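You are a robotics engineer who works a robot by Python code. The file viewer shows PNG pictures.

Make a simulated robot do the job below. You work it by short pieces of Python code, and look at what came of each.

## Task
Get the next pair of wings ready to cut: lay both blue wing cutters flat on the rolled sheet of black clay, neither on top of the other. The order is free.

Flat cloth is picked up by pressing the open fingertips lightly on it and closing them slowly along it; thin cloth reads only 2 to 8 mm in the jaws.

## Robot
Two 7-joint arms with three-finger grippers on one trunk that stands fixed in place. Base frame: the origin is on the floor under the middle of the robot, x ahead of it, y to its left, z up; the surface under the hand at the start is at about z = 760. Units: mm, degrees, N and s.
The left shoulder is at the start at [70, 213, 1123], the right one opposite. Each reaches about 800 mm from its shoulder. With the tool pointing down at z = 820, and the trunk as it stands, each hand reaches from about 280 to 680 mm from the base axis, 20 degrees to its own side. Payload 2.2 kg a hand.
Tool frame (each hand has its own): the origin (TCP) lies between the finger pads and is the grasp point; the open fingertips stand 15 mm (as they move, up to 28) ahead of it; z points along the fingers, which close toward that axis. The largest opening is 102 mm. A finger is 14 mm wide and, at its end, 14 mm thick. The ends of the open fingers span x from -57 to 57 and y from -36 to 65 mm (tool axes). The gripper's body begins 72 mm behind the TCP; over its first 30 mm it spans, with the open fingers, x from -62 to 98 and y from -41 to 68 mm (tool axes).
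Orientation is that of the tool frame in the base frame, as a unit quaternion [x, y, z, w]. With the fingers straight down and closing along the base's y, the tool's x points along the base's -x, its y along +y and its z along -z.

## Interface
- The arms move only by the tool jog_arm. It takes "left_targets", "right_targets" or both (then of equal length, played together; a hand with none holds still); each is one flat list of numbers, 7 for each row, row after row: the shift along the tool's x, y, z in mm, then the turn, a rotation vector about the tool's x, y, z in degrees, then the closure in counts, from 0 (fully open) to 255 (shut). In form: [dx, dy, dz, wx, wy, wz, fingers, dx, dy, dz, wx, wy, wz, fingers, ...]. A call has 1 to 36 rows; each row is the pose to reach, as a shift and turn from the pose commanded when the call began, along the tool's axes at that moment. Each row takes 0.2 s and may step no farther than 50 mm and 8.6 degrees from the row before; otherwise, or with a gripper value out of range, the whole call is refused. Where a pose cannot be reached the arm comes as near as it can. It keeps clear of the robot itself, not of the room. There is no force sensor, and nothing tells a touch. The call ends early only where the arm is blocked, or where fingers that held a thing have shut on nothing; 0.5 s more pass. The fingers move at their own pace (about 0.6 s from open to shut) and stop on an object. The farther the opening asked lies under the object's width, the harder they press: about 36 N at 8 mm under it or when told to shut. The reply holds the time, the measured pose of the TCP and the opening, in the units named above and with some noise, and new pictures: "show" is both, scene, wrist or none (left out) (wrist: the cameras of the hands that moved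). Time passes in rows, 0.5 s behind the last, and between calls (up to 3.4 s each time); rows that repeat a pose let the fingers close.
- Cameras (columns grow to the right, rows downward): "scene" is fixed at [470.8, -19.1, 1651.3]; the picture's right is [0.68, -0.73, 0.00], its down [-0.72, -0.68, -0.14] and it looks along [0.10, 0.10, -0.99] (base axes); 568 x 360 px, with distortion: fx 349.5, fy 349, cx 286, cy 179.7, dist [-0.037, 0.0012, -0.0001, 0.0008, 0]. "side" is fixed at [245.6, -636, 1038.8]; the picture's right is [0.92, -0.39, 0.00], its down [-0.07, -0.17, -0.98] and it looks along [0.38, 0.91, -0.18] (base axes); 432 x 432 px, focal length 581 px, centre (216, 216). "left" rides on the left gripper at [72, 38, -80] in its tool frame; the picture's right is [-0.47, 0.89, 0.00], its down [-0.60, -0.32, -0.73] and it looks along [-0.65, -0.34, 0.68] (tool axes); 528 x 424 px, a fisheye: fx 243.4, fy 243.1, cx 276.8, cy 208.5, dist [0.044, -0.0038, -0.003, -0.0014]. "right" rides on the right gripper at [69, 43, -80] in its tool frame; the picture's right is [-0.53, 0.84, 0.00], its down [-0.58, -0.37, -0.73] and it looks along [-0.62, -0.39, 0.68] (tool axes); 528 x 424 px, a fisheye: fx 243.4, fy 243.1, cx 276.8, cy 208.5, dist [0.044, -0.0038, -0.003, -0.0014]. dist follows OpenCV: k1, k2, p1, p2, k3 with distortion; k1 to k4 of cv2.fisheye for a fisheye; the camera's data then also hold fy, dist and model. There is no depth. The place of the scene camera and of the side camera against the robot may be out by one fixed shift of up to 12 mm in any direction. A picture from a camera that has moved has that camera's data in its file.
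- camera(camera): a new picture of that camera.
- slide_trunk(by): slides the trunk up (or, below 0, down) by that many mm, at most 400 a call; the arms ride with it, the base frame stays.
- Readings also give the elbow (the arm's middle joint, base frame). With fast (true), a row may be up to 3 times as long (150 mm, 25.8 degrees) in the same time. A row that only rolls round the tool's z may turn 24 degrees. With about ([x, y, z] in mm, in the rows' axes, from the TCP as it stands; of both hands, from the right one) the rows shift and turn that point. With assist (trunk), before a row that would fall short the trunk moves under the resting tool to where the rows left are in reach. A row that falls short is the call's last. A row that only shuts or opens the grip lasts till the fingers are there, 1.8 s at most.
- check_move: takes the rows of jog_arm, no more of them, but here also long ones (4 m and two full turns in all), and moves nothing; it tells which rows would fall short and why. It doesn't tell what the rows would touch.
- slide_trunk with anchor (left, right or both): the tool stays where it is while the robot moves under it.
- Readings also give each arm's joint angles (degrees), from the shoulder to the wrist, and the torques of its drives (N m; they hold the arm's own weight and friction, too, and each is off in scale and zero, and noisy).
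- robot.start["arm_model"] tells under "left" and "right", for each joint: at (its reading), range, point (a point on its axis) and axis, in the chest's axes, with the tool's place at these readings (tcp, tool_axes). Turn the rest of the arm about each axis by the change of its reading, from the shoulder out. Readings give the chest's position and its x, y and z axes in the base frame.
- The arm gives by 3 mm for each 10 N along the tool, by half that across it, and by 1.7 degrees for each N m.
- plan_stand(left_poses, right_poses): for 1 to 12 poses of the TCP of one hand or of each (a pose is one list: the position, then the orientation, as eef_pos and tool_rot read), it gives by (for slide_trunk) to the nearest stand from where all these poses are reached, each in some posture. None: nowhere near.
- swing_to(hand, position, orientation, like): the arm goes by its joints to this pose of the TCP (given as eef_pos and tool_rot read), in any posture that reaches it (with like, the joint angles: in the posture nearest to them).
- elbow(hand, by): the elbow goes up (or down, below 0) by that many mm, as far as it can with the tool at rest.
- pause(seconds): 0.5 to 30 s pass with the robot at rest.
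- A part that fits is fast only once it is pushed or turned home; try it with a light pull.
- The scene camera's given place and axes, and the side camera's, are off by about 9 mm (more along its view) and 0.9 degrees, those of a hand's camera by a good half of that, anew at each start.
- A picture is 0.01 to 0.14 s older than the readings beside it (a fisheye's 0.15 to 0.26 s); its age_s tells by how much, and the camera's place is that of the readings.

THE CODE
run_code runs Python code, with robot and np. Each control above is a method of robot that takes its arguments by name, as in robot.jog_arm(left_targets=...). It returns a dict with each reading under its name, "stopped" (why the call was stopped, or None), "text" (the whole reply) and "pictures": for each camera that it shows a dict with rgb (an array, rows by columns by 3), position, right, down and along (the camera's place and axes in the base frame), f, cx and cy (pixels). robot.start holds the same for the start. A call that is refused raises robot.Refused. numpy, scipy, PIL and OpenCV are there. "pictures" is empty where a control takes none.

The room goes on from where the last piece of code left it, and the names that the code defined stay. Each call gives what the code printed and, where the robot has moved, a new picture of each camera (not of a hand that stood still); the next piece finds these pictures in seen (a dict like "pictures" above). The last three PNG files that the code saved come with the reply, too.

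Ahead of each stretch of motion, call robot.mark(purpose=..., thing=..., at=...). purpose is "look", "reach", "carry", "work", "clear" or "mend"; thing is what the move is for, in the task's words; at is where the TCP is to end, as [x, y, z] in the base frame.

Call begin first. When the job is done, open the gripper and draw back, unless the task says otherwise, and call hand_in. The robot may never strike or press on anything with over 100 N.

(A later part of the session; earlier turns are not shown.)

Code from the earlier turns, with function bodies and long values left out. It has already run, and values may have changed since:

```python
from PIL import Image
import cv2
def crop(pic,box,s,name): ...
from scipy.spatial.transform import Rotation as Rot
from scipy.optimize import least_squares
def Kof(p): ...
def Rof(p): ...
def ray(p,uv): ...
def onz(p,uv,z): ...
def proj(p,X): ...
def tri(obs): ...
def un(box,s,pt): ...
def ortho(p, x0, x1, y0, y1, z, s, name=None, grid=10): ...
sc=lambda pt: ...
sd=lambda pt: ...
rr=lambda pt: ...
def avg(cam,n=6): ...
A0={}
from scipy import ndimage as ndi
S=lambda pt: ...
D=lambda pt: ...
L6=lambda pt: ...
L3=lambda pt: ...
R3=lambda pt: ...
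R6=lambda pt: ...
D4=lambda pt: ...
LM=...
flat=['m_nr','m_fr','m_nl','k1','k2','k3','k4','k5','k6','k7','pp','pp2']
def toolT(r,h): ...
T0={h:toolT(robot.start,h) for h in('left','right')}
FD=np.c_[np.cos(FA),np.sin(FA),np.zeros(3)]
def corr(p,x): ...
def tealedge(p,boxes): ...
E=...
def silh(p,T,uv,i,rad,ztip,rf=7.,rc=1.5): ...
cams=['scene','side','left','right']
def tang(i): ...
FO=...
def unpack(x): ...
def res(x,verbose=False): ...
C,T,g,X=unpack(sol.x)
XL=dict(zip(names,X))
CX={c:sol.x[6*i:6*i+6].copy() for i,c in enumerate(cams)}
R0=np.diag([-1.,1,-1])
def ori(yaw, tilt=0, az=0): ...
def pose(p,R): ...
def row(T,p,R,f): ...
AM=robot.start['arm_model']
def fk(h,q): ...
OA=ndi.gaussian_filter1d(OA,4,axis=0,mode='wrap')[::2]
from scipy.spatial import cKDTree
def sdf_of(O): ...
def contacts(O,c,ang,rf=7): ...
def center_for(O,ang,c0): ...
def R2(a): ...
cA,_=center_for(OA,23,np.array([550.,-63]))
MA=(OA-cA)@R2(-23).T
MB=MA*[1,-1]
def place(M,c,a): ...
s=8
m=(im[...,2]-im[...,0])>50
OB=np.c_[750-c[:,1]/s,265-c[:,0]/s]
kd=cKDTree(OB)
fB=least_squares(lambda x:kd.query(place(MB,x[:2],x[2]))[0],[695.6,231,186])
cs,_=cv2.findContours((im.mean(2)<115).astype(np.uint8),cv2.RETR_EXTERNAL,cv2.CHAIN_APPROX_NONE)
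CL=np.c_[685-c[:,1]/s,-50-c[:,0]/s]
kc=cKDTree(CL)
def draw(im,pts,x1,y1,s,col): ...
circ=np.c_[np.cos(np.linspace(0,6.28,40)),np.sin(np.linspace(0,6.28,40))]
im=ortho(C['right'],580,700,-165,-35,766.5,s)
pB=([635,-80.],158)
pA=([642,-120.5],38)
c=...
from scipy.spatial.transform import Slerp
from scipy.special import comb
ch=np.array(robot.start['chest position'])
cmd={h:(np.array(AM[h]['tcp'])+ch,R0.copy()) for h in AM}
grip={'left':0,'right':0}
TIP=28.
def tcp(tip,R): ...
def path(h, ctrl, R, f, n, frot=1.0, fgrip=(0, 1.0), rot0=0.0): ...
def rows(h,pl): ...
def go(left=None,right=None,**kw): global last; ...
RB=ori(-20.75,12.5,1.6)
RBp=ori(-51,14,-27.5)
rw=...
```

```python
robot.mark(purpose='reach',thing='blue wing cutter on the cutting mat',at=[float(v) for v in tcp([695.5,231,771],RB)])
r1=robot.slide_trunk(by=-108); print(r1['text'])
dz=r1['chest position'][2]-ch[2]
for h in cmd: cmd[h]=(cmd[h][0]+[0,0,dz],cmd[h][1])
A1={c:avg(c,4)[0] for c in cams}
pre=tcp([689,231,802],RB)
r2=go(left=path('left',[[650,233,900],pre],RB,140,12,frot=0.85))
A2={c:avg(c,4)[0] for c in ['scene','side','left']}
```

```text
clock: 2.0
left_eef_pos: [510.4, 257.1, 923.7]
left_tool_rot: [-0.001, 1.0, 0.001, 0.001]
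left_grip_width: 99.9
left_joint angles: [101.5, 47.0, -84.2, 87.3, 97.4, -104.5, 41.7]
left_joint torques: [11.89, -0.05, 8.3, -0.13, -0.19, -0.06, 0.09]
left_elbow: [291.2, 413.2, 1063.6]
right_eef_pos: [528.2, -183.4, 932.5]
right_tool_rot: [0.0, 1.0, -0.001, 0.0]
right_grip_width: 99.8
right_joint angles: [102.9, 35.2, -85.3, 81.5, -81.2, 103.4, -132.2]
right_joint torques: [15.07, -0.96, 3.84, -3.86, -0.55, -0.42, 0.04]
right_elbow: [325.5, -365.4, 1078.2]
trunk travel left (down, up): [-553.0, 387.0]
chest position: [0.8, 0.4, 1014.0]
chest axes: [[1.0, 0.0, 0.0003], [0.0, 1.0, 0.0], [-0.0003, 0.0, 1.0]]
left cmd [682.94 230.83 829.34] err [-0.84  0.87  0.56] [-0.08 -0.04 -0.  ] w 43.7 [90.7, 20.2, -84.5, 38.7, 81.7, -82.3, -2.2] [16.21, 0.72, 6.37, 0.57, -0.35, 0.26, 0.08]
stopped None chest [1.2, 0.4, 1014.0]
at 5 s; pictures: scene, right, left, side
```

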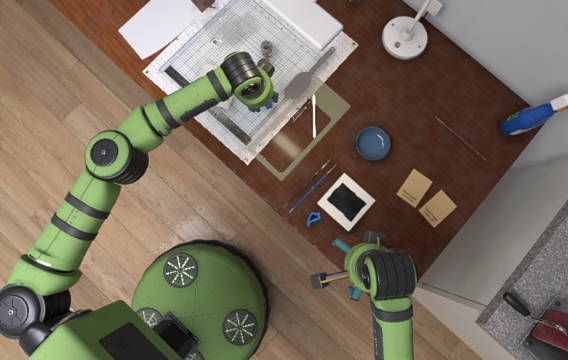

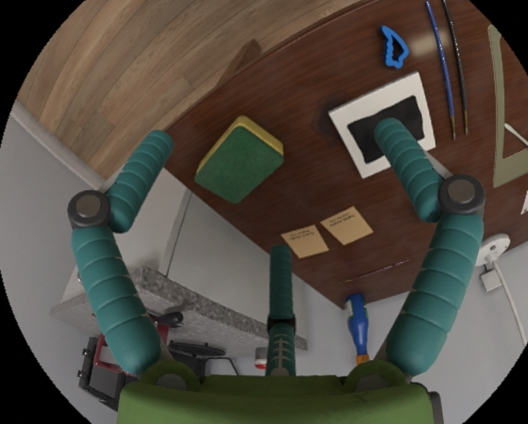

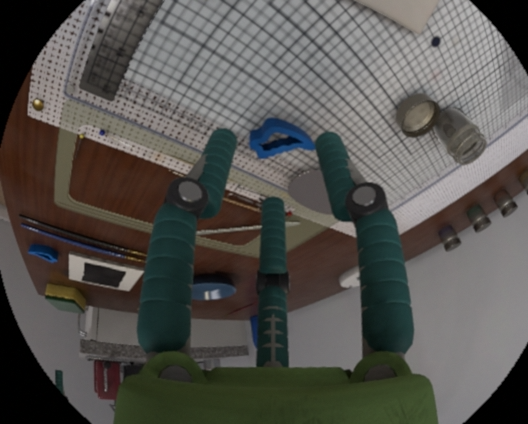

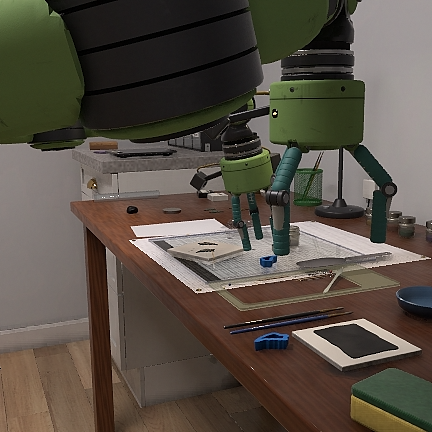

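```python
MOUNT={h:((C[h]['position']-T[h][0])@T[h][1],T[h][1].T@Rof(C[h])) for h in T}
def handcam(p,h,Tt):
    q=dict(p); q['position']=Tt[0]+Tt[1]@MOUNT[h][0]; q['right'],q['down'],q['along']=(Tt[1]@MOUNT[h][1]).T; return q
def toolfromcam(p,h):
    q=corr(p,CX[h]); R=Rof(q)@MOUNT[h][1].T; return q['position']-R@MOUNT[h][0],R
def over(p,box,s,curves,name=None):
    im=np.array(Image.fromarray(p['rgb']).crop(box).resize(((box[2]-box[0])*s,(box[3]-box[1])*s),Image.BICUBIC))
    im=(255*(im/255.)**0.7).astype(np.uint8)
    for Xc,col in curves:
        uv=(proj(p,Xc)-box[:2]+.5)*s-.5
        cv2.polylines(im,[np.round(uv).astype(np.int32)],True,col,1)
    if name: Image.fromarray(im).save(name)
    return im
def z3(o,z): return np.c_[o,np.full(len(o),z)]
def tips(Tt,w,z=TIP): return [((z3(circ*7+FD[i,:2]*(w/2+7),z))@Tt[1].T+Tt[0],(255,0,0)) for i in range(3)]
Tl=toolfromcam(A2['left'],'left'); print(Tl[0],cmd['left'][0],toolT(r2,'left')[0],np.degrees(Rot.from_matrix(Tl[1]@RB.T).as_rotvec()))
oB=place(MB,fB.x[:2],fB.x[2])
cv=[(z3(oB,778),(255,255,0)),(z3(oB,767),(0,255,0))]+tips(Tl,44.7,27.4)
over(corr(A2['left'],CX['left']),(195,105,355,215),9,cv,'a.png')
over(corr(A2['side'],CX['side']),(228,215,298,280),15,cv,'b.png')
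over(corr(A2['left'],CX['left']),(235,105,330,170),14,[],'c.png');
```

```text
[680.88 232.16 830.89] [682.94 230.83 829.34] [682.1 231.7 829.9] [ 0.01 -0.08 -0.06]
at 5 s; pictures: a.png, b.png, c.png
```

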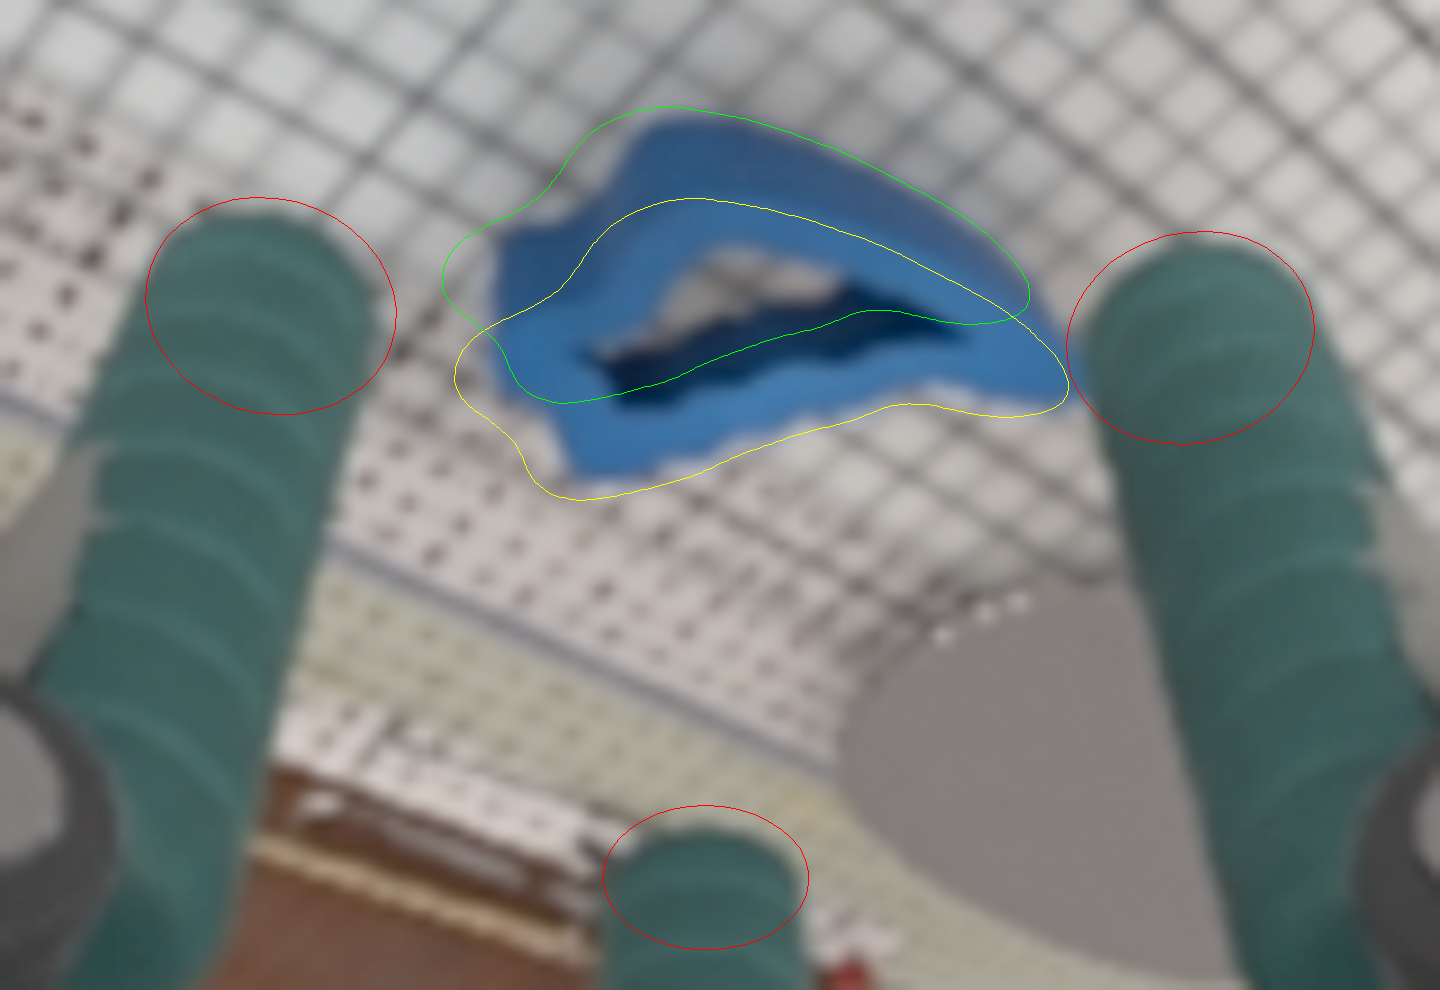

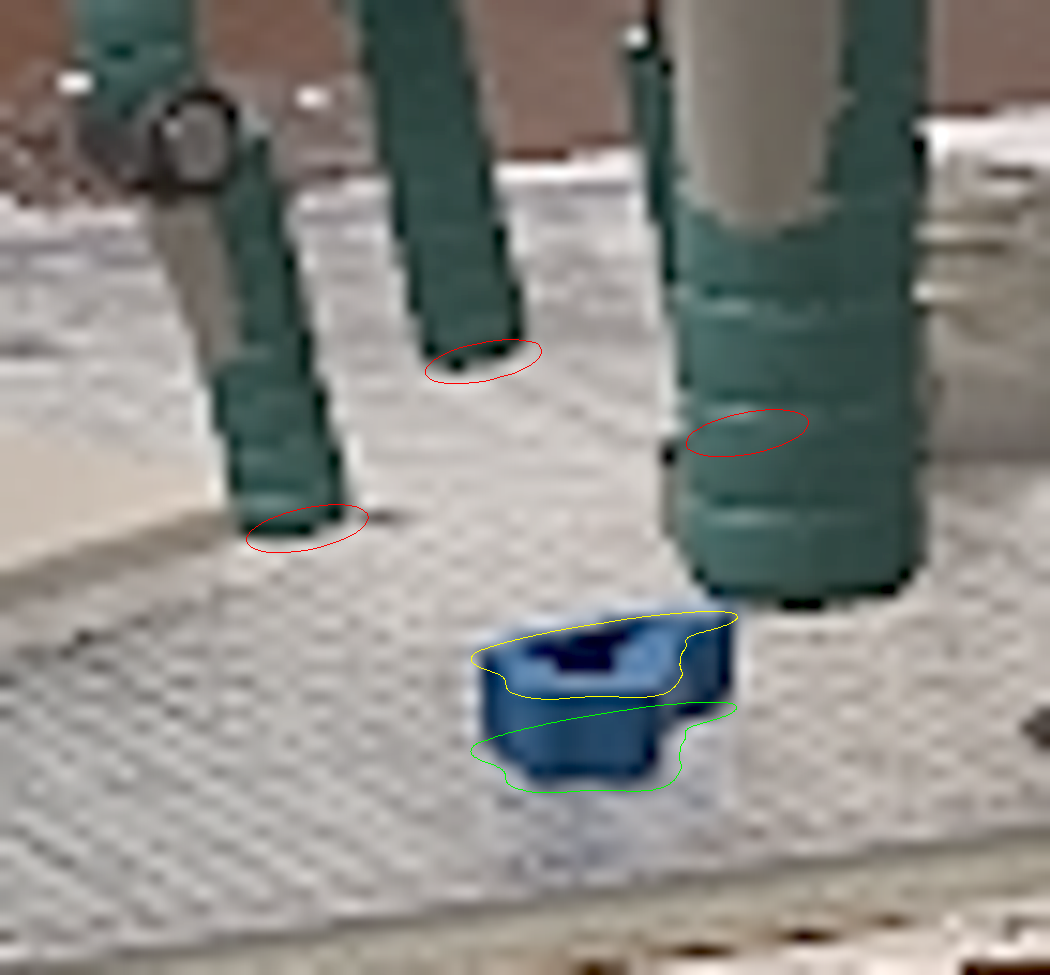

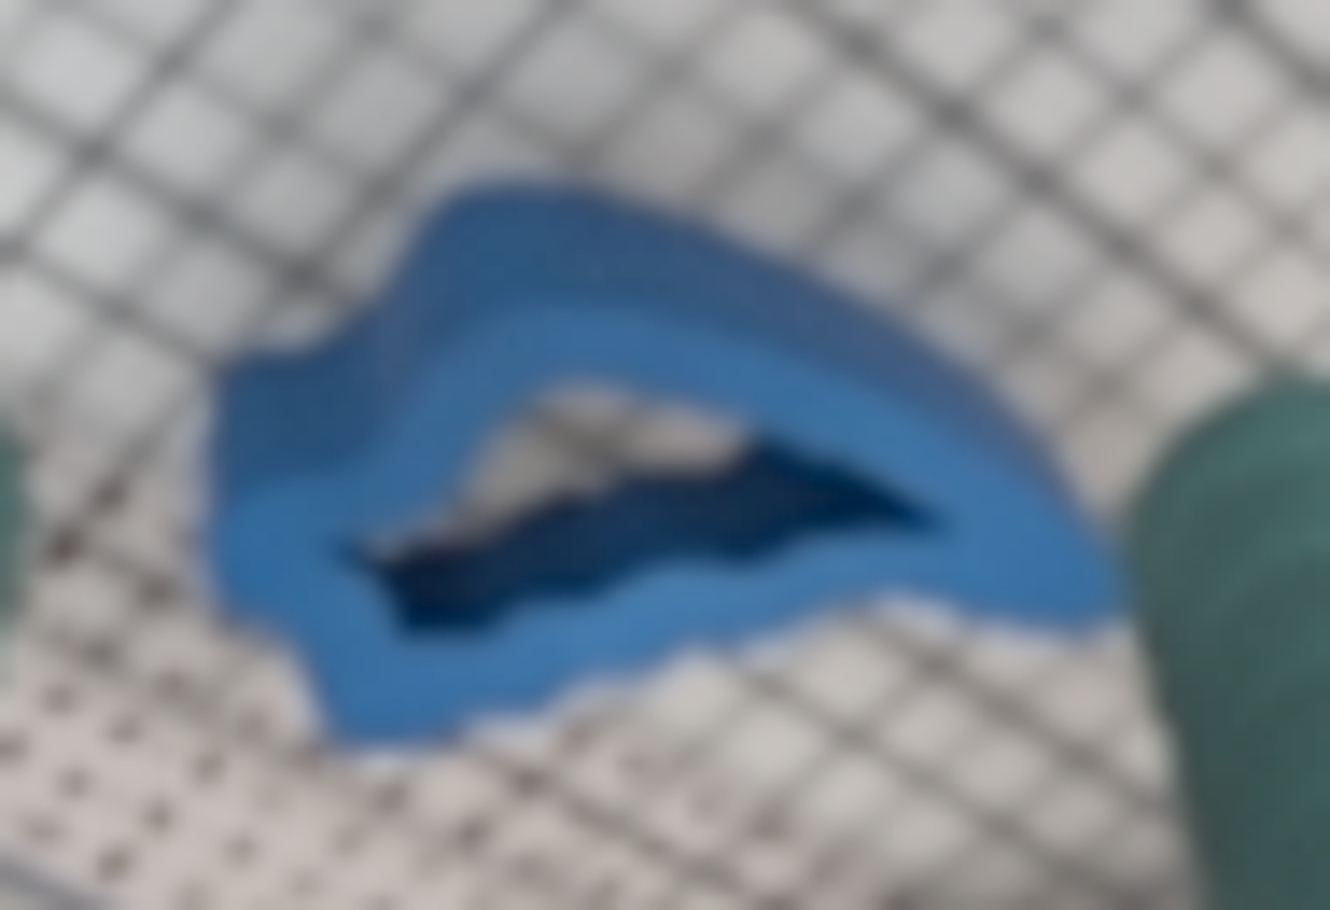

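```python
pt=[(222,540),(235,500),(275,480),(340,475),(375,450),(400,395),(440,345),(500,312),(570,303),(660,313),(760,345),(860,390),(960,445),(1050,510),(1110,565),(1125,600),(1100,625),(1040,630),(970,618),(900,595),(860,600),(810,630),(750,652),(690,655),(650,680),(585,685),(540,715),(480,720),(440,745),(370,750),(330,735),(310,690),(290,640),(245,620),(222,580)]
pl=corr(A2['left'],CX['left'])
o=onz(pl,[un((235,105),14,q) for q in pt],778)[:,:2]
tt=np.linspace(0,len(o),350,endpoint=False); OB2=np.c_[[np.interp(tt,np.arange(len(o)+1),np.r_[o[:,i],o[0,i]]) for i in range(2)]].T
OB2=ndi.gaussian_filter1d(OB2,3,axis=0,mode='wrap'); print(OB2.min(0),OB2.max(0))
for ang in range(175,225,4):
    c,k=center_for(OB2,ang,np.array([696.,232]))
    print(ang,c,round(k[0][0],1),[round(a[2]) for a in k])
# check landmarks with the close view
for n,uv in[('dot',(436,41.5)),('pin1',(38,104)),('bead',(102,132.5))]: print(n,proj(pl,XL[n]),uv)
over(pl,(0,0,528,300),3,[(XL[n]+z3(circ*3,0),(255,0,0)) for n in['dot','pin1','bead','t2b','m_nr','t_nl','t_fl']],'a.png');
```

```text
[682.02 214.44] [720.34 243.78]
175 [697.53 233.99] 20.5 [-5, 22, 34]
179 [697.   233.57] 20.1 [0, 22, 31]
183 [696.61 233.23] 19.6 [2, 22, 32]
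187 [696.27 232.93] 19.2 [4, 24, 27]
191 [695.71 232.53] 18.9 [-48, 26, 24]
195 [694.36 231.53] 19.2 [-38, 19, 21]
199 [693.45 230.8 ] 19.3 [-29, 16, 22]
203 [692.83 230.26] 19.3 [-22, 15, 16]
207 [692.38 229.84] 19.3 [-16, 15, 14]
211 [692.26 229.42] 19.3 [-9, -15, 15]
215 [692.28 229.05] 19.4 [-7, -12, 10]
219 [692.35 228.77] 19.4 [-5, -11, 9]
223 [692.44 228.55] 19.5 [-3, -7, 8]
dot [[434.77  41.15]] (436, 41.5)
pin1 [[ 32.58 107.13]] (38, 104)
bead [[ 97.67 134.23]] (102, 132.5)
at 5 s; pictures: a.png
```

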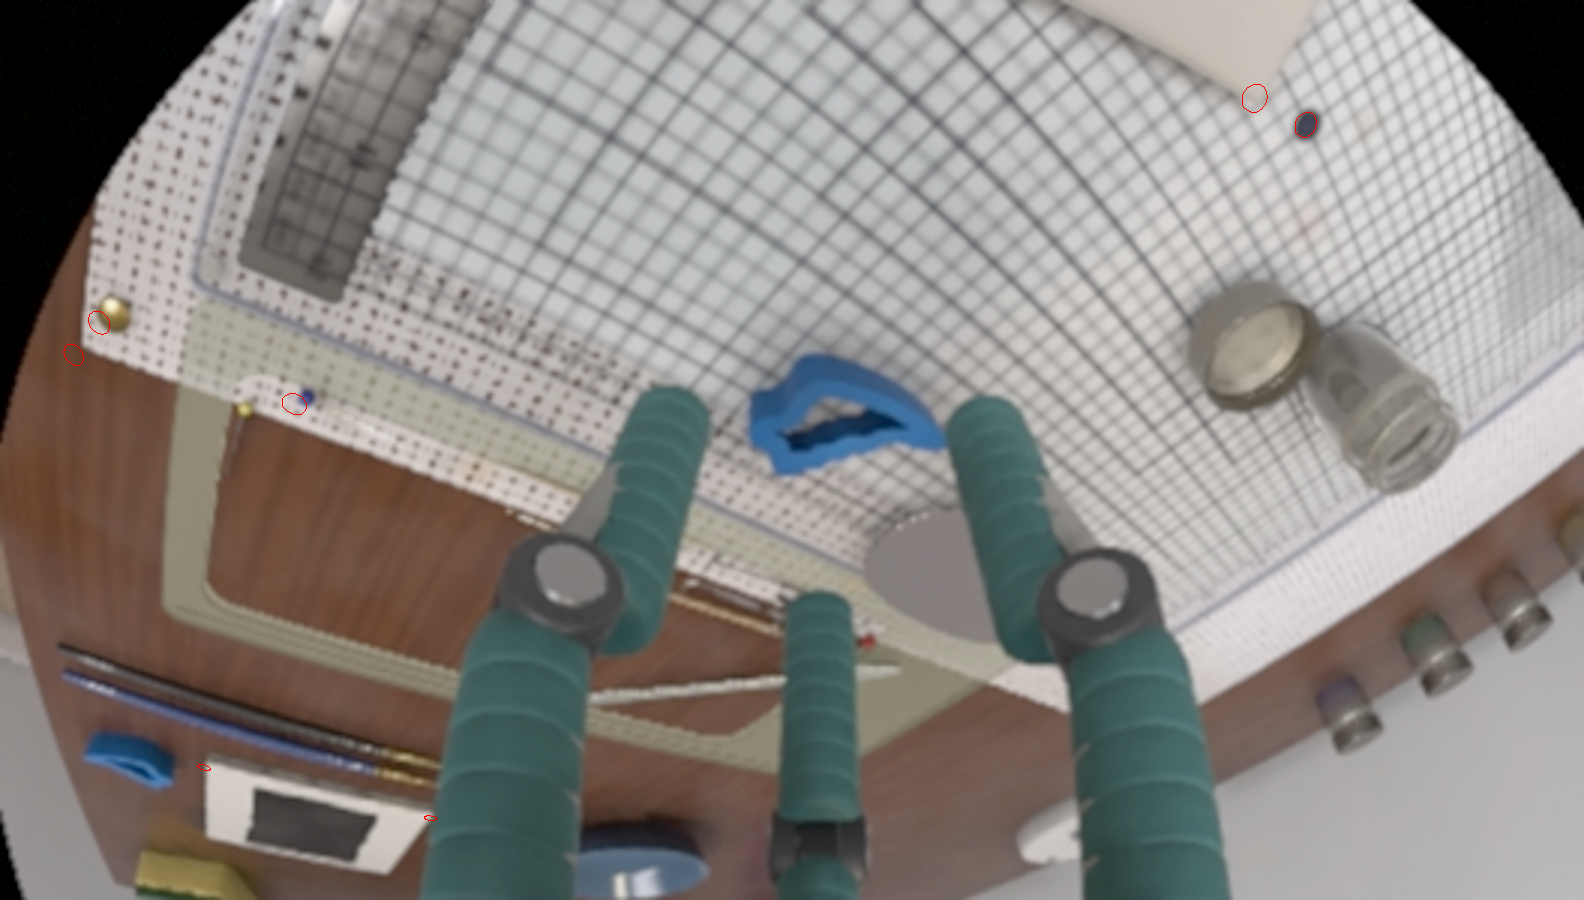

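```python
Z3=lambda v,pt:(v,un((0,0),3,pt))
LM2={n:[({'left':'L0','right':'R0'}.get(c,c),uv) for c,uv in o] for n,o in LM.items()}
for n,q in dict(pin1=(114,313),bead=(307,397),m_nr=(83,344),dot=(1307,124),t2b=(1257,98),t_nl=(208,760),t_nr=(206,842),t_fr=(389,874),c_nl=(254,790),c_fl=(377,821),c_fr=(355,861),c_nr=(247,841)).items(): LM2[n].append(Z3('L2',q))
LM2['tipB'].append(('L2',un((235,105),14,(1122,610))))
VW={'L0':('left',A0['left'],T0['left']),'R0':('right',A0['right'],T0['right']),'L2':('left',A2['left'],toolT(r2,'left')),'R1':('right',A1['right'],toolT(r2,'right'))}
FO2=[({'left':'L0','right':'R0'}[h],i,k,s,({'left':'L0','right':'R0'}.get(c,c),uv)) for h,i,k,s,(c,uv) in FO]
D15=lambda pt:('side',un((228,215),15,pt))
FO2+=[('L2',2,'tip',0,D15((294,524))),('L2',0,'tip',0,D15((474,355))),('L2',2,'cap',-1,D15((195,142))),('R1',2,'tip',0,D15((803,594))),
      ('L2',2,'cap',1,Z3('L2',(571,579))),('L2',0,'cap',-1,Z3('L2',(1092,587)))]
EE={'L0':E['left'],'R0':E['right'],'L2':tealedge(A2['left'],[(319,125,350,156),(255,190,292,222),(200,120,240,152)])}
def bundle(LMx,VW,FOx,EE,opn,verbose=True):
    nm=list(LMx); vs=list(VW); nv=len(vs); cl=[v for v in vs if v in opn]
    def unp(x):
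        Cc={c:corr(A0[c],x[6*i:6*i+6]) for i,c in enumerate(['scene','side'])}
        Mo={h:(MOUNT[h][0]+x[12+6*i:15+6*i],MOUNT[h][1]@Rot.from_rotvec(np.radians(x[15+6*i:18+6*i])).as_matrix()) for i,h in enumerate(['left','right'])}
        Tt={}; o=24
        for v in vs:
            h,p,Tr=VW[v]; Tt[v]=(Tr[0]+x[o:o+3],Tr[1]@Rot.from_rotvec(np.radians(x[o+3:o+6])).as_matrix()); o+=6
            q=dict(p); q['position']=Tt[v][0]+Tt[v][1]@Mo[h][0]; q['right'],q['down'],q['along']=(Tt[v][1]@Mo[h][1]).T; Cc[v]=q
        gg=x[o:o+8]; o+=8; F={v:(0,0) for v in vs}
        for v in cl: F[v]=x[o:o+2]; o+=2
        return Cc,Mo,Tt,gg,F,x[o:].reshape(-1,3)
    def rs(x,vb=False):
        Cc,Mo,Tt,gg,F,X=unp(x); rad,ztip,kr,kz,kt,zt,rf,rc=gg; r=[]
        for c in Cc:
            ob=[(j,uv) for j,n in enumerate(nm) for cc,uv in LMx[n] if cc==c]
            if not ob: continue
            e=proj(Cc[c],X[[j for j,_ in ob]])-np.array([u for _,u in ob]); r+=list(e.ravel()/0.35)
            if vb:
                for (j,_),ee in zip(ob,e):
                    if abs(ee).max()>.8: print(nm[j],c,ee)
        r+=[(X[j,2]-zt)/.4 for j,n in enumerate(nm) if n in flat]
        tz=X[[nm.index(n) for n in['t_nl','t_fl','t_fr','t_nr']],2]; r+=list((tz-tz.mean())/.2)
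        for v,i,k,s,(c,uv) in FOx:
            dr,dz=F[v]; q=FD[i]*(rad+dr)+[0,0,ztip+dz] if k=='tip' else FD[i]*(kr+dr)+[0,0,kz+dz]+s*kt*tang(i)
            e=proj(Cc[c],Tt[v][0]+Tt[v][1]@q)[0]-uv; r+=list(e/.35)
            if vb and abs(e).max()>.5: print(v,i,k,c,e)
        for v in EE:
            for i in range(3):
                if len(EE[v][i]): r+=list(silh(Cc[v],Tt[v],EE[v][i][::2],i,rad+F[v][0],ztip+F[v][1],rf,rc)/.4)
        r+=list(x[:12]/np.r_[[9]*3,[.7]*3,[9]*3,[.7]*3]); r+=list(x[12:24]/np.tile([4,4,4,.5,.5,.5],2))
        r+=list(x[24:24+6*nv]/np.tile([1.2,1.2,1.2,.25,.25,.25],nv)); r+=[(rad-58)/.5,(ztip-15.2)/.5,(rf-7)/.2,(rc-2)/1]
        return np.array(r)
    x0=np.r_[CX['scene'],CX['side'],np.zeros(12+6*nv),g,np.ravel([[(opn[v]-102)/2,12] for v in cl]),np.ravel([XL[n] for n in nm])]
    so=least_squares(rs,x0,loss='soft_l1',max_nfev=25); rs(so.x,verbose)
    Cc,Mo,Tt,gg,F,X=unp(so.x); print(so.cost,gg,F); print(dict(zip(vs,so.x[24:24+6*nv].reshape(-1,6))))
    return Cc,Mo,Tt,gg,F,dict(zip(nm,X))
C2,MO2,TT2,g2,F2,XL2=bundle(LM2,VW,FO2,EE,{'L2':44})
for n in ['t_nl','t_fl','t_fr','t_nr','c_nl','c_fl','c_fr','c_nr','tipA','tipB','t2a','t2b','dot']: print(n,XL2[n])
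print('actual-cmd',TT2['L2'][0]-cmd['left'][0],np.degrees(Rot.from_matrix(TT2['L2'][1]@RB.T).as_rotvec()))
def outline(p,uv,z):
    o=onz(p,uv,z)[:,:2]; tt=np.linspace(0,len(o),350,endpoint=False)
    return ndi.gaussian_filter1d(np.c_[[np.interp(tt,np.arange(len(o)+1),np.r_[o[:,i],o[0,i]]) for i in range(2)]].T,3,axis=0,mode='wrap')
OB2=outline(C2['L2'],[un((235,105),14,q) for q in pt],778)
for ang in range(183,215,4):
    c,k=center_for(OB2,ang,np.array([696.,232])); print(ang,c,round(k[0][0],1),[round(a[2]) for a in k])
cv=[(z3(OB2,778),(255,255,0)),(z3(OB2,768),(0,255,0))]+tips(TT2['L2'],102+2*F2['L2'][0],g2[1]+F2['L2'][1])
over(C2['L2'],(195,105,355,215),9,cv,'a.png')
q=dict(C2['side']);q['rgb']=A2['side']['rgb'];over(q,(228,215,298,280),15,cv,'b.png');
```

```text
m_fr scene [ 0.21 -1.08]
t_nl L0 [0.03 1.21]
m_nr L0 [ 0.01 -1.01]
t_nl L2 [-0.06  0.96]
t_nr L2 [ 0.19 -1.55]
L2 2 cap L2 [-0.2  -1.42]
L2 0 cap L2 [0.12 0.69]
82.0055513903548 [ 58.33  15.2   65.37 -34.73   8.01 758.47   6.93   2.09] {'L0': (0, 0), 'R0': (0, 0), 'L2': array([-28.32,  12.61]), 'R1': (0, 0)}
{'L0': array([ 0.11,  0.4 , -0.32,  0.2 , -0.  ,  0.03]), 'R0': array([ 1.41,  0.32, -0.14, -0.05, -0.13,  0.12]), 'L2': array([-1.52, -0.38,  1.82, -0.04,  0.12,  0.06]), 'R1': array([ 0.03, -0.23, -0.85, -0.01, -0.03, -0.01])}
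t_nl [587.22 -45.77 763.62]
t_fl [695.24 -45.07 763.73]
t_fr [ 695.5  -153.53  763.83]
t_nr [ 586.71 -154.49  763.75]
c_nl [610.36 -58.89 765.51]
c_fl [670.51 -60.56 766.32]
c_fr [ 672.7  -141.16  764.47]
c_nr [ 610.52 -142.38  764.11]
tipA [525.62 -67.69 770.37]
tipB [720.91 240.89 778.12]
t2a [614.18 294.86 770.11]
t2b [709.48 340.33 769.86]
dot [729.24 351.71 762.13]
actual-cmd [-2.36  0.49  2.39] [ 0.02  0.05 -0.05]
183 [696.74 232.26] 19.7 [2, 22, 32]
187 [696.39 231.97] 19.3 [4, 24, 27]
191 [695.88 231.59] 19.0 [-49, 26, 24]
195 [694.49 230.57] 19.3 [-39, 19, 22]
199 [693.56 229.81] 19.4 [-30, 16, 22]
203 [692.93 229.26] 19.4 [-22, 15, 17]
207 [692.47 228.84] 19.4 [-16, 15, 15]
211 [692.34 228.41] 19.4 [-10, -15, 15]
at 5 s; pictures: a.png, b.png
```

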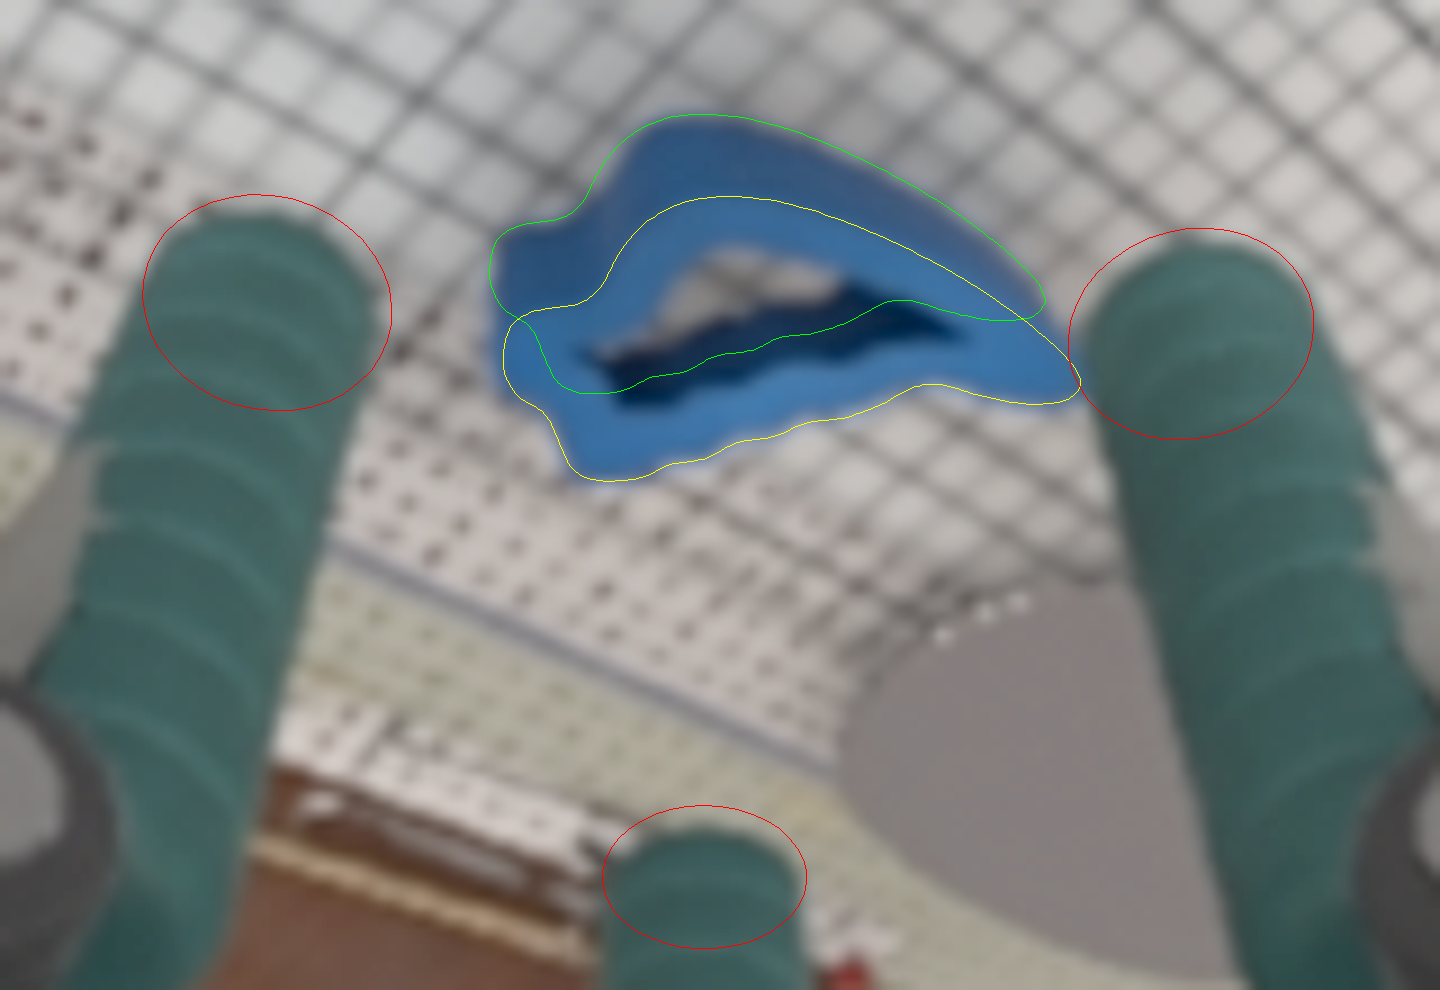

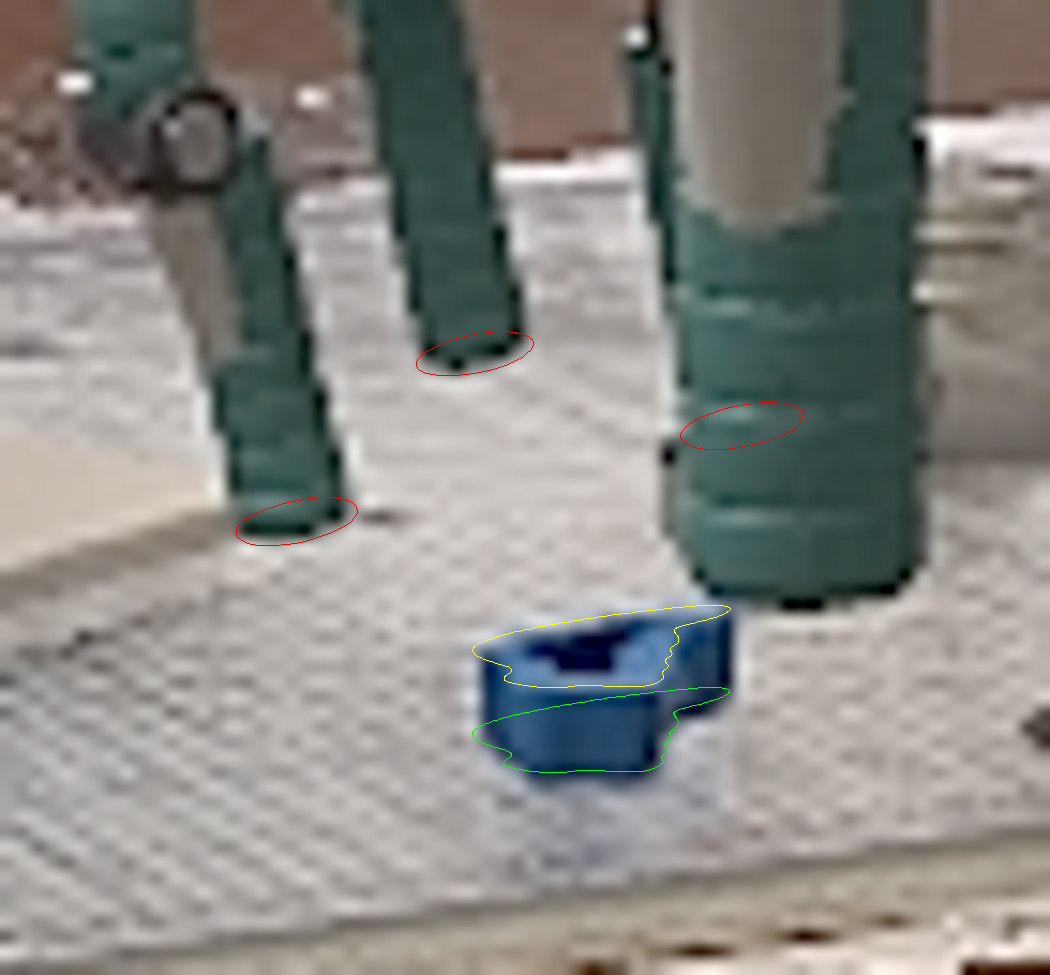

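```python
offL=TT2['L2'][0]-cmd['left'][0]
RB=ori(-20.5,12.3,1.6)
gB=tcp([697,231.3,771.6],RB)-offL
plan=path('left',[gB+[-1,0,14],gB],RB,163,7,fgrip=(0.3,1))
print(robot.check_move(left_targets=rows('left',plan))['text'])
r3=go(left=plan)
A3={c:avg(c,4)[0] for c in ['side','left']}
def sidecam(p): q=dict(C2['side']); q['rgb']=p['rgb']; return q
def scenecam(p): q=dict(C2['scene']); q['rgb']=p['rgb']; return q
def hc(p,h,Tt):
    q=dict(p); q['position']=Tt[0]+Tt[1]@MO2[h][0]; q['right'],q['down'],q['along']=(Tt[1]@MO2[h][1]).T; return q
dL=TT2['L2'][0]-toolfromcam(A2['left'],'left')[0]
Tl=toolfromcam(A3['left'],'left'); Tl=(Tl[0]+dL,Tl[1]); print(Tl[0]+Tl[1][:,2]*28)
OB2=outline(C2['L2'],[un((235,105),14,q) for q in pt],777)
cv=[(z3(OB2,777),(255,255,0)),(z3(OB2,767),(0,255,0))]+tips(Tl,r3['left_grip_width']+1.7,28)
over(hc(A3['left'],'left',Tl),(195,115,355,225),9,cv,'a.png')
over(sidecam(A3['side']),(228,225,298,290),15,cv,'b.png');
```

```text
every row is in reach
left cmd [693.39 230.64 796.57] err [-1.99  0.26  4.53] [-0.01 -0.02  0.1 ] w 34.7 [88.0, 14.2, -83.8, 26.2, 81.1, -78.9, -8.1] [13.92, 0.29, 4.28, 0.57, -0.14, 0.31, 0.04]
stopped None chest [-1.9, -1.1, 1015.5]
[695.14 232.54 774.58]
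at 7 s; pictures: scene, left, side, a.png, b.png
```

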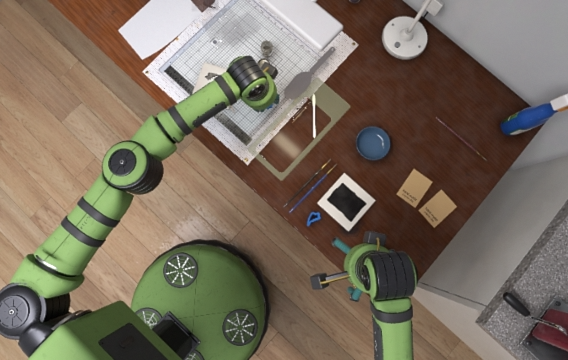

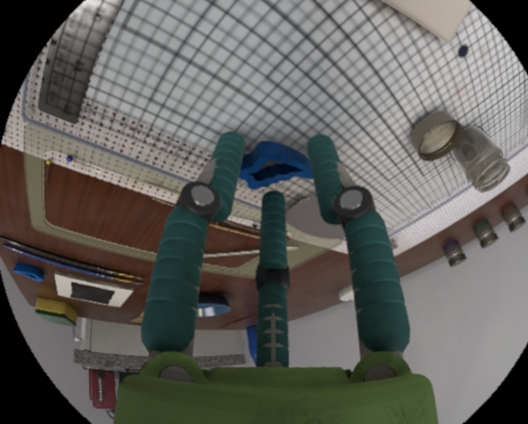

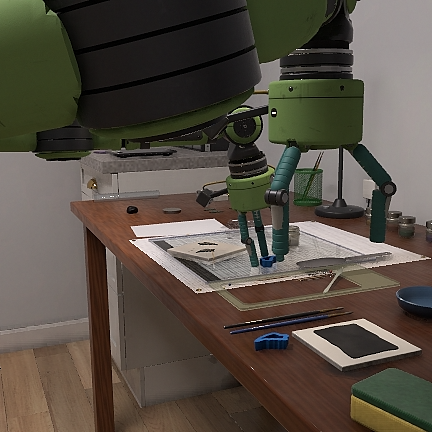

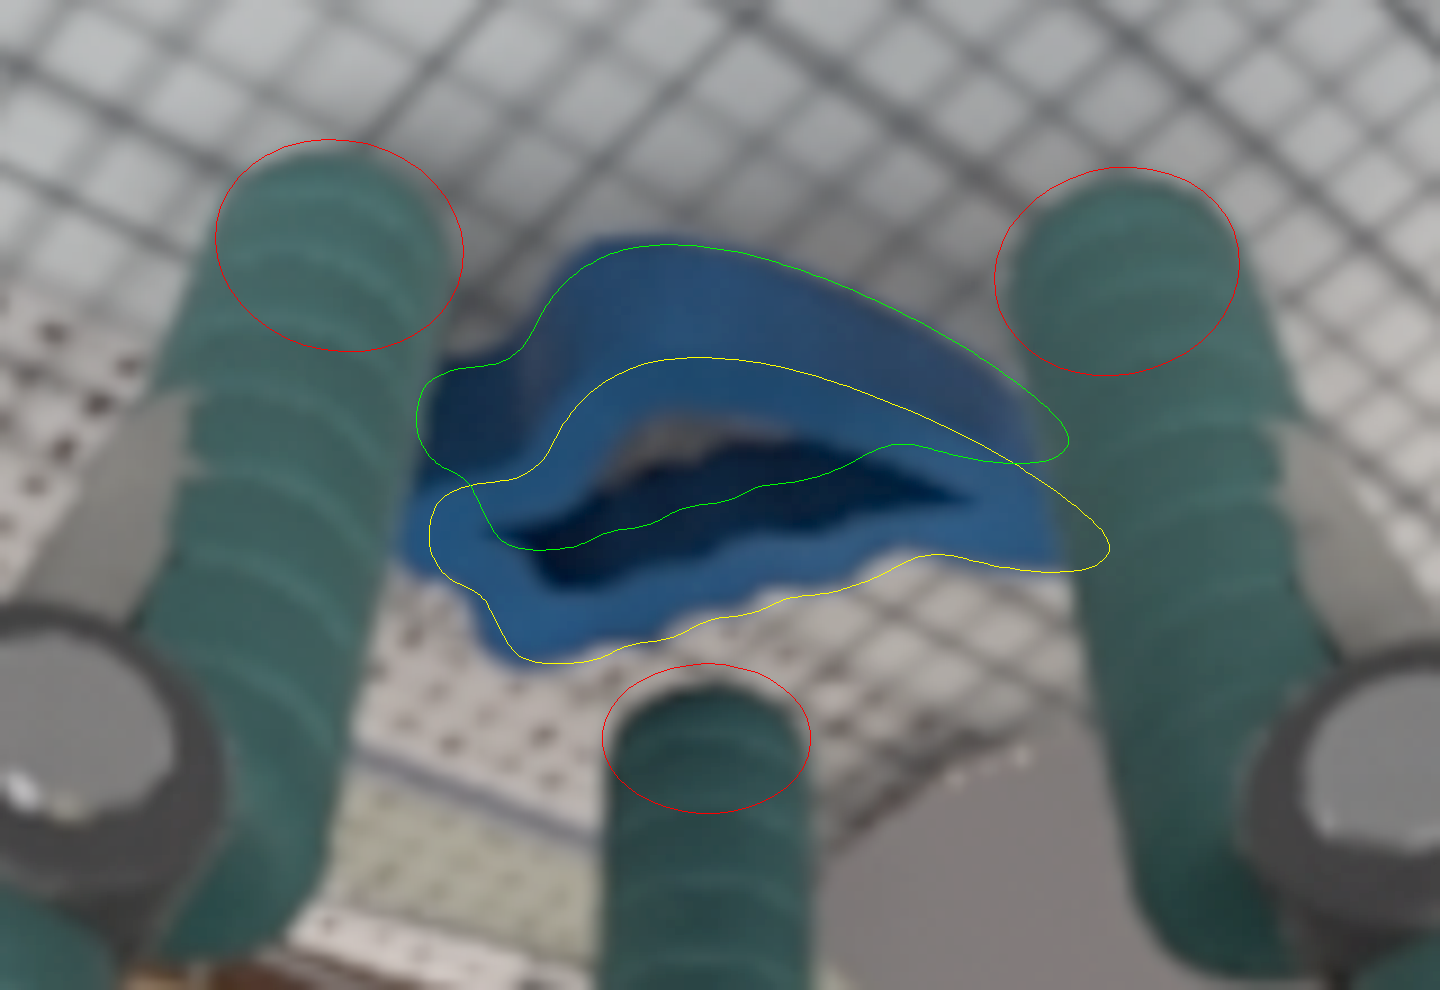

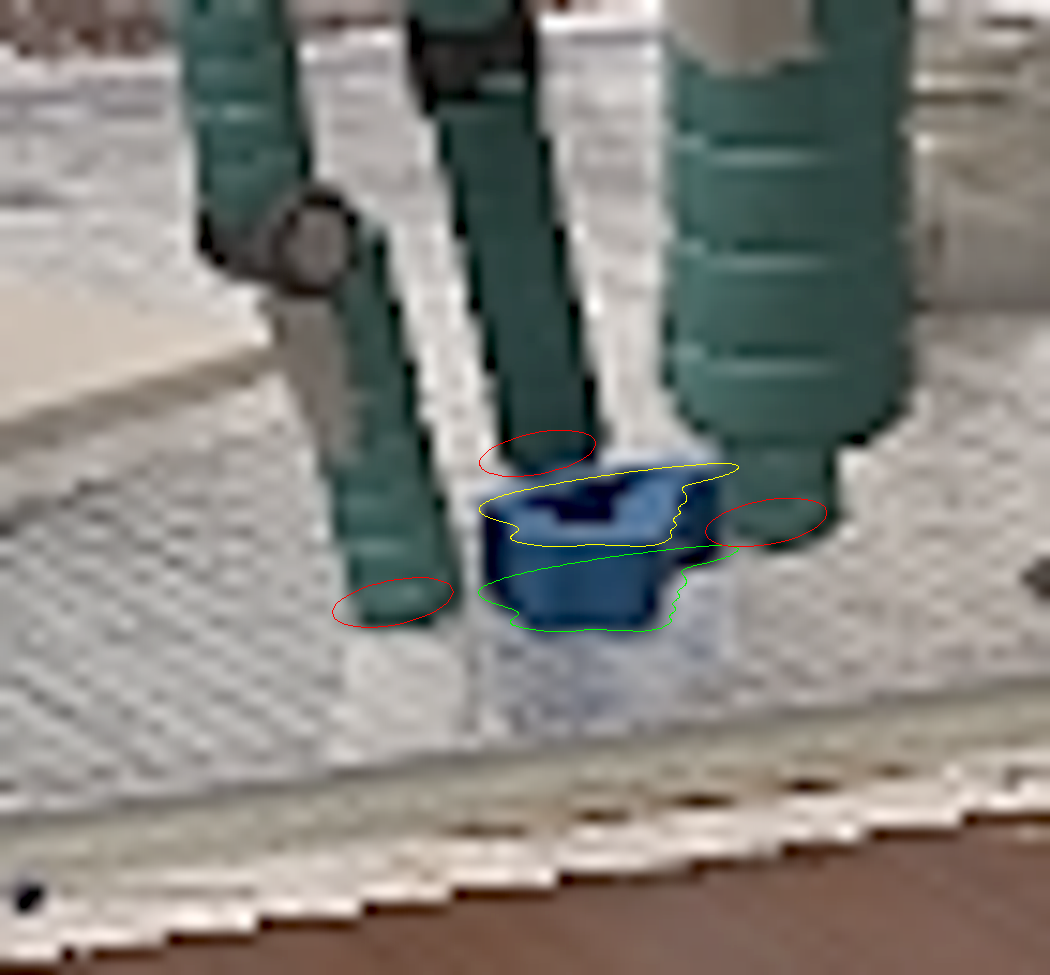

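```python
print(r2['text']);print(r3['text'])
for a in (r3['pictures'].get('left'),A3['left'],seen['left']):
    if a: print(a['position'])
a=np.hstack([over(sidecam(p),(236,240,292,290),14,[]) for p in (A0['side'],A3['side'])]);Image.fromarray(a).save('a.png')
```

```text
clock: 4.8
left_eef_pos: [682.1, 231.7, 829.9]
left_tool_rot: [0.179, 0.978, 0.022, 0.107]
left_grip_width: 43.7
left_joint angles: [90.7, 20.2, -84.5, 38.7, 81.7, -82.3, -2.2]
left_joint torques: [16.21, 0.72, 6.37, 0.57, -0.35, 0.26, 0.08]
left_elbow: [362.8, 291.9, 1021.0]
right_eef_pos: [529.5, -183.7, 929.6]
right_tool_rot: [0.0, 1.0, -0.002, -0.001]
right_grip_width: 99.8
right_joint angles: [102.8, 35.2, -85.4, 81.5, -81.3, 103.3, -132.3]
right_joint torques: [15.53, -0.81, 4.23, -3.88, -0.41, -0.3, 0.05]
right_elbow: [324.6, -363.4, 1072.5]
left joints allow a turn about the tool's z of: [170.0, -170.0]
trunk travel left (down, up): [-553.0, 387.0]
chest position: [1.2, 0.4, 1014.0]
chest axes: [[1.0, 0.0, -0.0001], [0.0, 1.0, 0.0], [0.0001, 0.0, 1.0]]
clock: 6.5
left_eef_pos: [691.4, 230.9, 801.1]
left_tool_rot: [0.176, 0.978, 0.022, 0.105]
left_grip_width: 34.7
left_joint angles: [88.0, 14.2, -83.8, 26.2, 81.1, -78.9, -8.1]
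left_joint torques: [13.92, 0.29, 4.28, 0.57, -0.14, 0.31, 0.04]
left_elbow: [369.4, 257.8, 1009.8]
right_eef_pos: [527.6, -183.5, 929.8]
right_tool_rot: [0.0, 1.0, -0.002, 0.0]
right_grip_width: 99.8
right_joint angles: [102.8, 35.2, -85.4, 81.5, -81.3, 103.3, -132.3]
right_joint torques: [15.15, -0.52, 4.29, -3.82, -0.45, -0.37, 0.08]
right_elbow: [324.6, -363.4, 1072.5]
left joints allow a turn about the tool's z of: [160.0, -180.0]
trunk travel left (down, up): [-553.0, 387.0]
chest position: [-1.9, -1.1, 1015.5]
chest axes: [[1.0, 0.0, 0.0015], [0.0, 1.0, 0.0002], [-0.0015, -0.0002, 1.0]]
[621.4 291.3 868.1]
[621.4 291.3 868.1]
at 7 s; pictures: a.png
```

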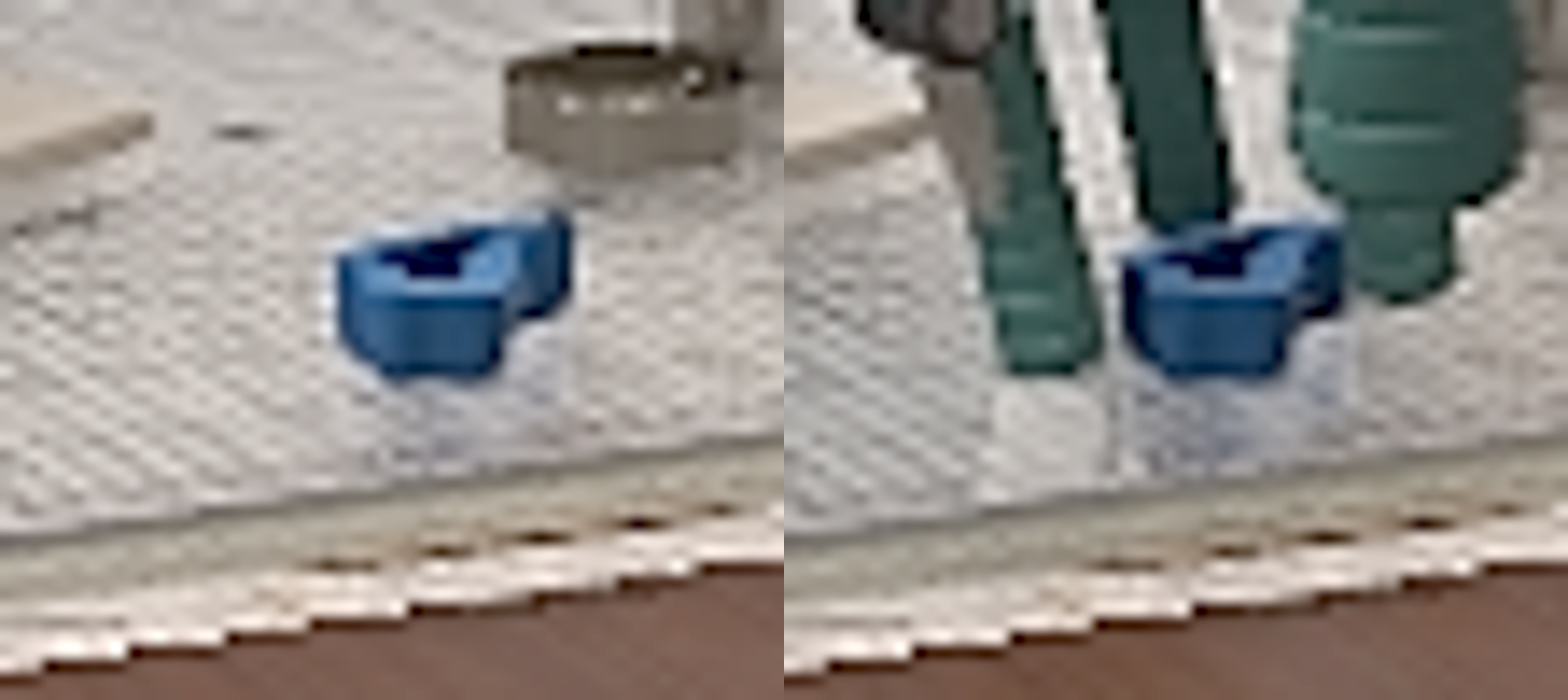

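```python
p=cmd['left'][0]
r4=go(left=[(p+[-.2,0,.6],RB,176),(p+[-.4,0,1],RB,188),(p+[-.5,0,1.1],RB,198),(p+[-.5,0,1.1],RB,207)])
A4={c:avg(c,4)[0] for c in ['side','left']}
Tl=toolfromcam(A4['left'],'left'); Tl=(Tl[0]+dL,Tl[1]); print(Tl[0]+Tl[1][:,2]*28,r4['chest axes'])
cv=[(z3(OB2,777),(255,255,0)),(z3(OB2,767),(0,255,0))]+tips(Tl,r4['left_grip_width']+1.7,28)
over(hc(A4['left'],'left',Tl),(195,115,355,225),9,cv,'a.png')
a=np.hstack([over(sidecam(p),(236,240,292,290),14,[]) for p in (A3['side'],A4['side'])]);Image.fromarray(a).save('b.png')
```

```text
left cmd [692.89 230.64 797.67] err [-0.99  0.16  1.73] [-0.09 -0.36  0.2 ] w 20.8 [87.8, 15.1, -83.8, 28.2, 80.9, -78.7, -7.2] [15.44, 1.5, 4.59, 0.89, -0.2, 0.03, 0.04]
stopped None chest [-0.1, 0.1, 1014.9]
[695.49 232.22 774.43] [[1.0, 0.0, 0.0003], [0.0, 1.0, 0.0001], [-0.0003, -0.0001, 1.0]]
at 8 s; pictures: scene, left, side, a.png, b.png
```

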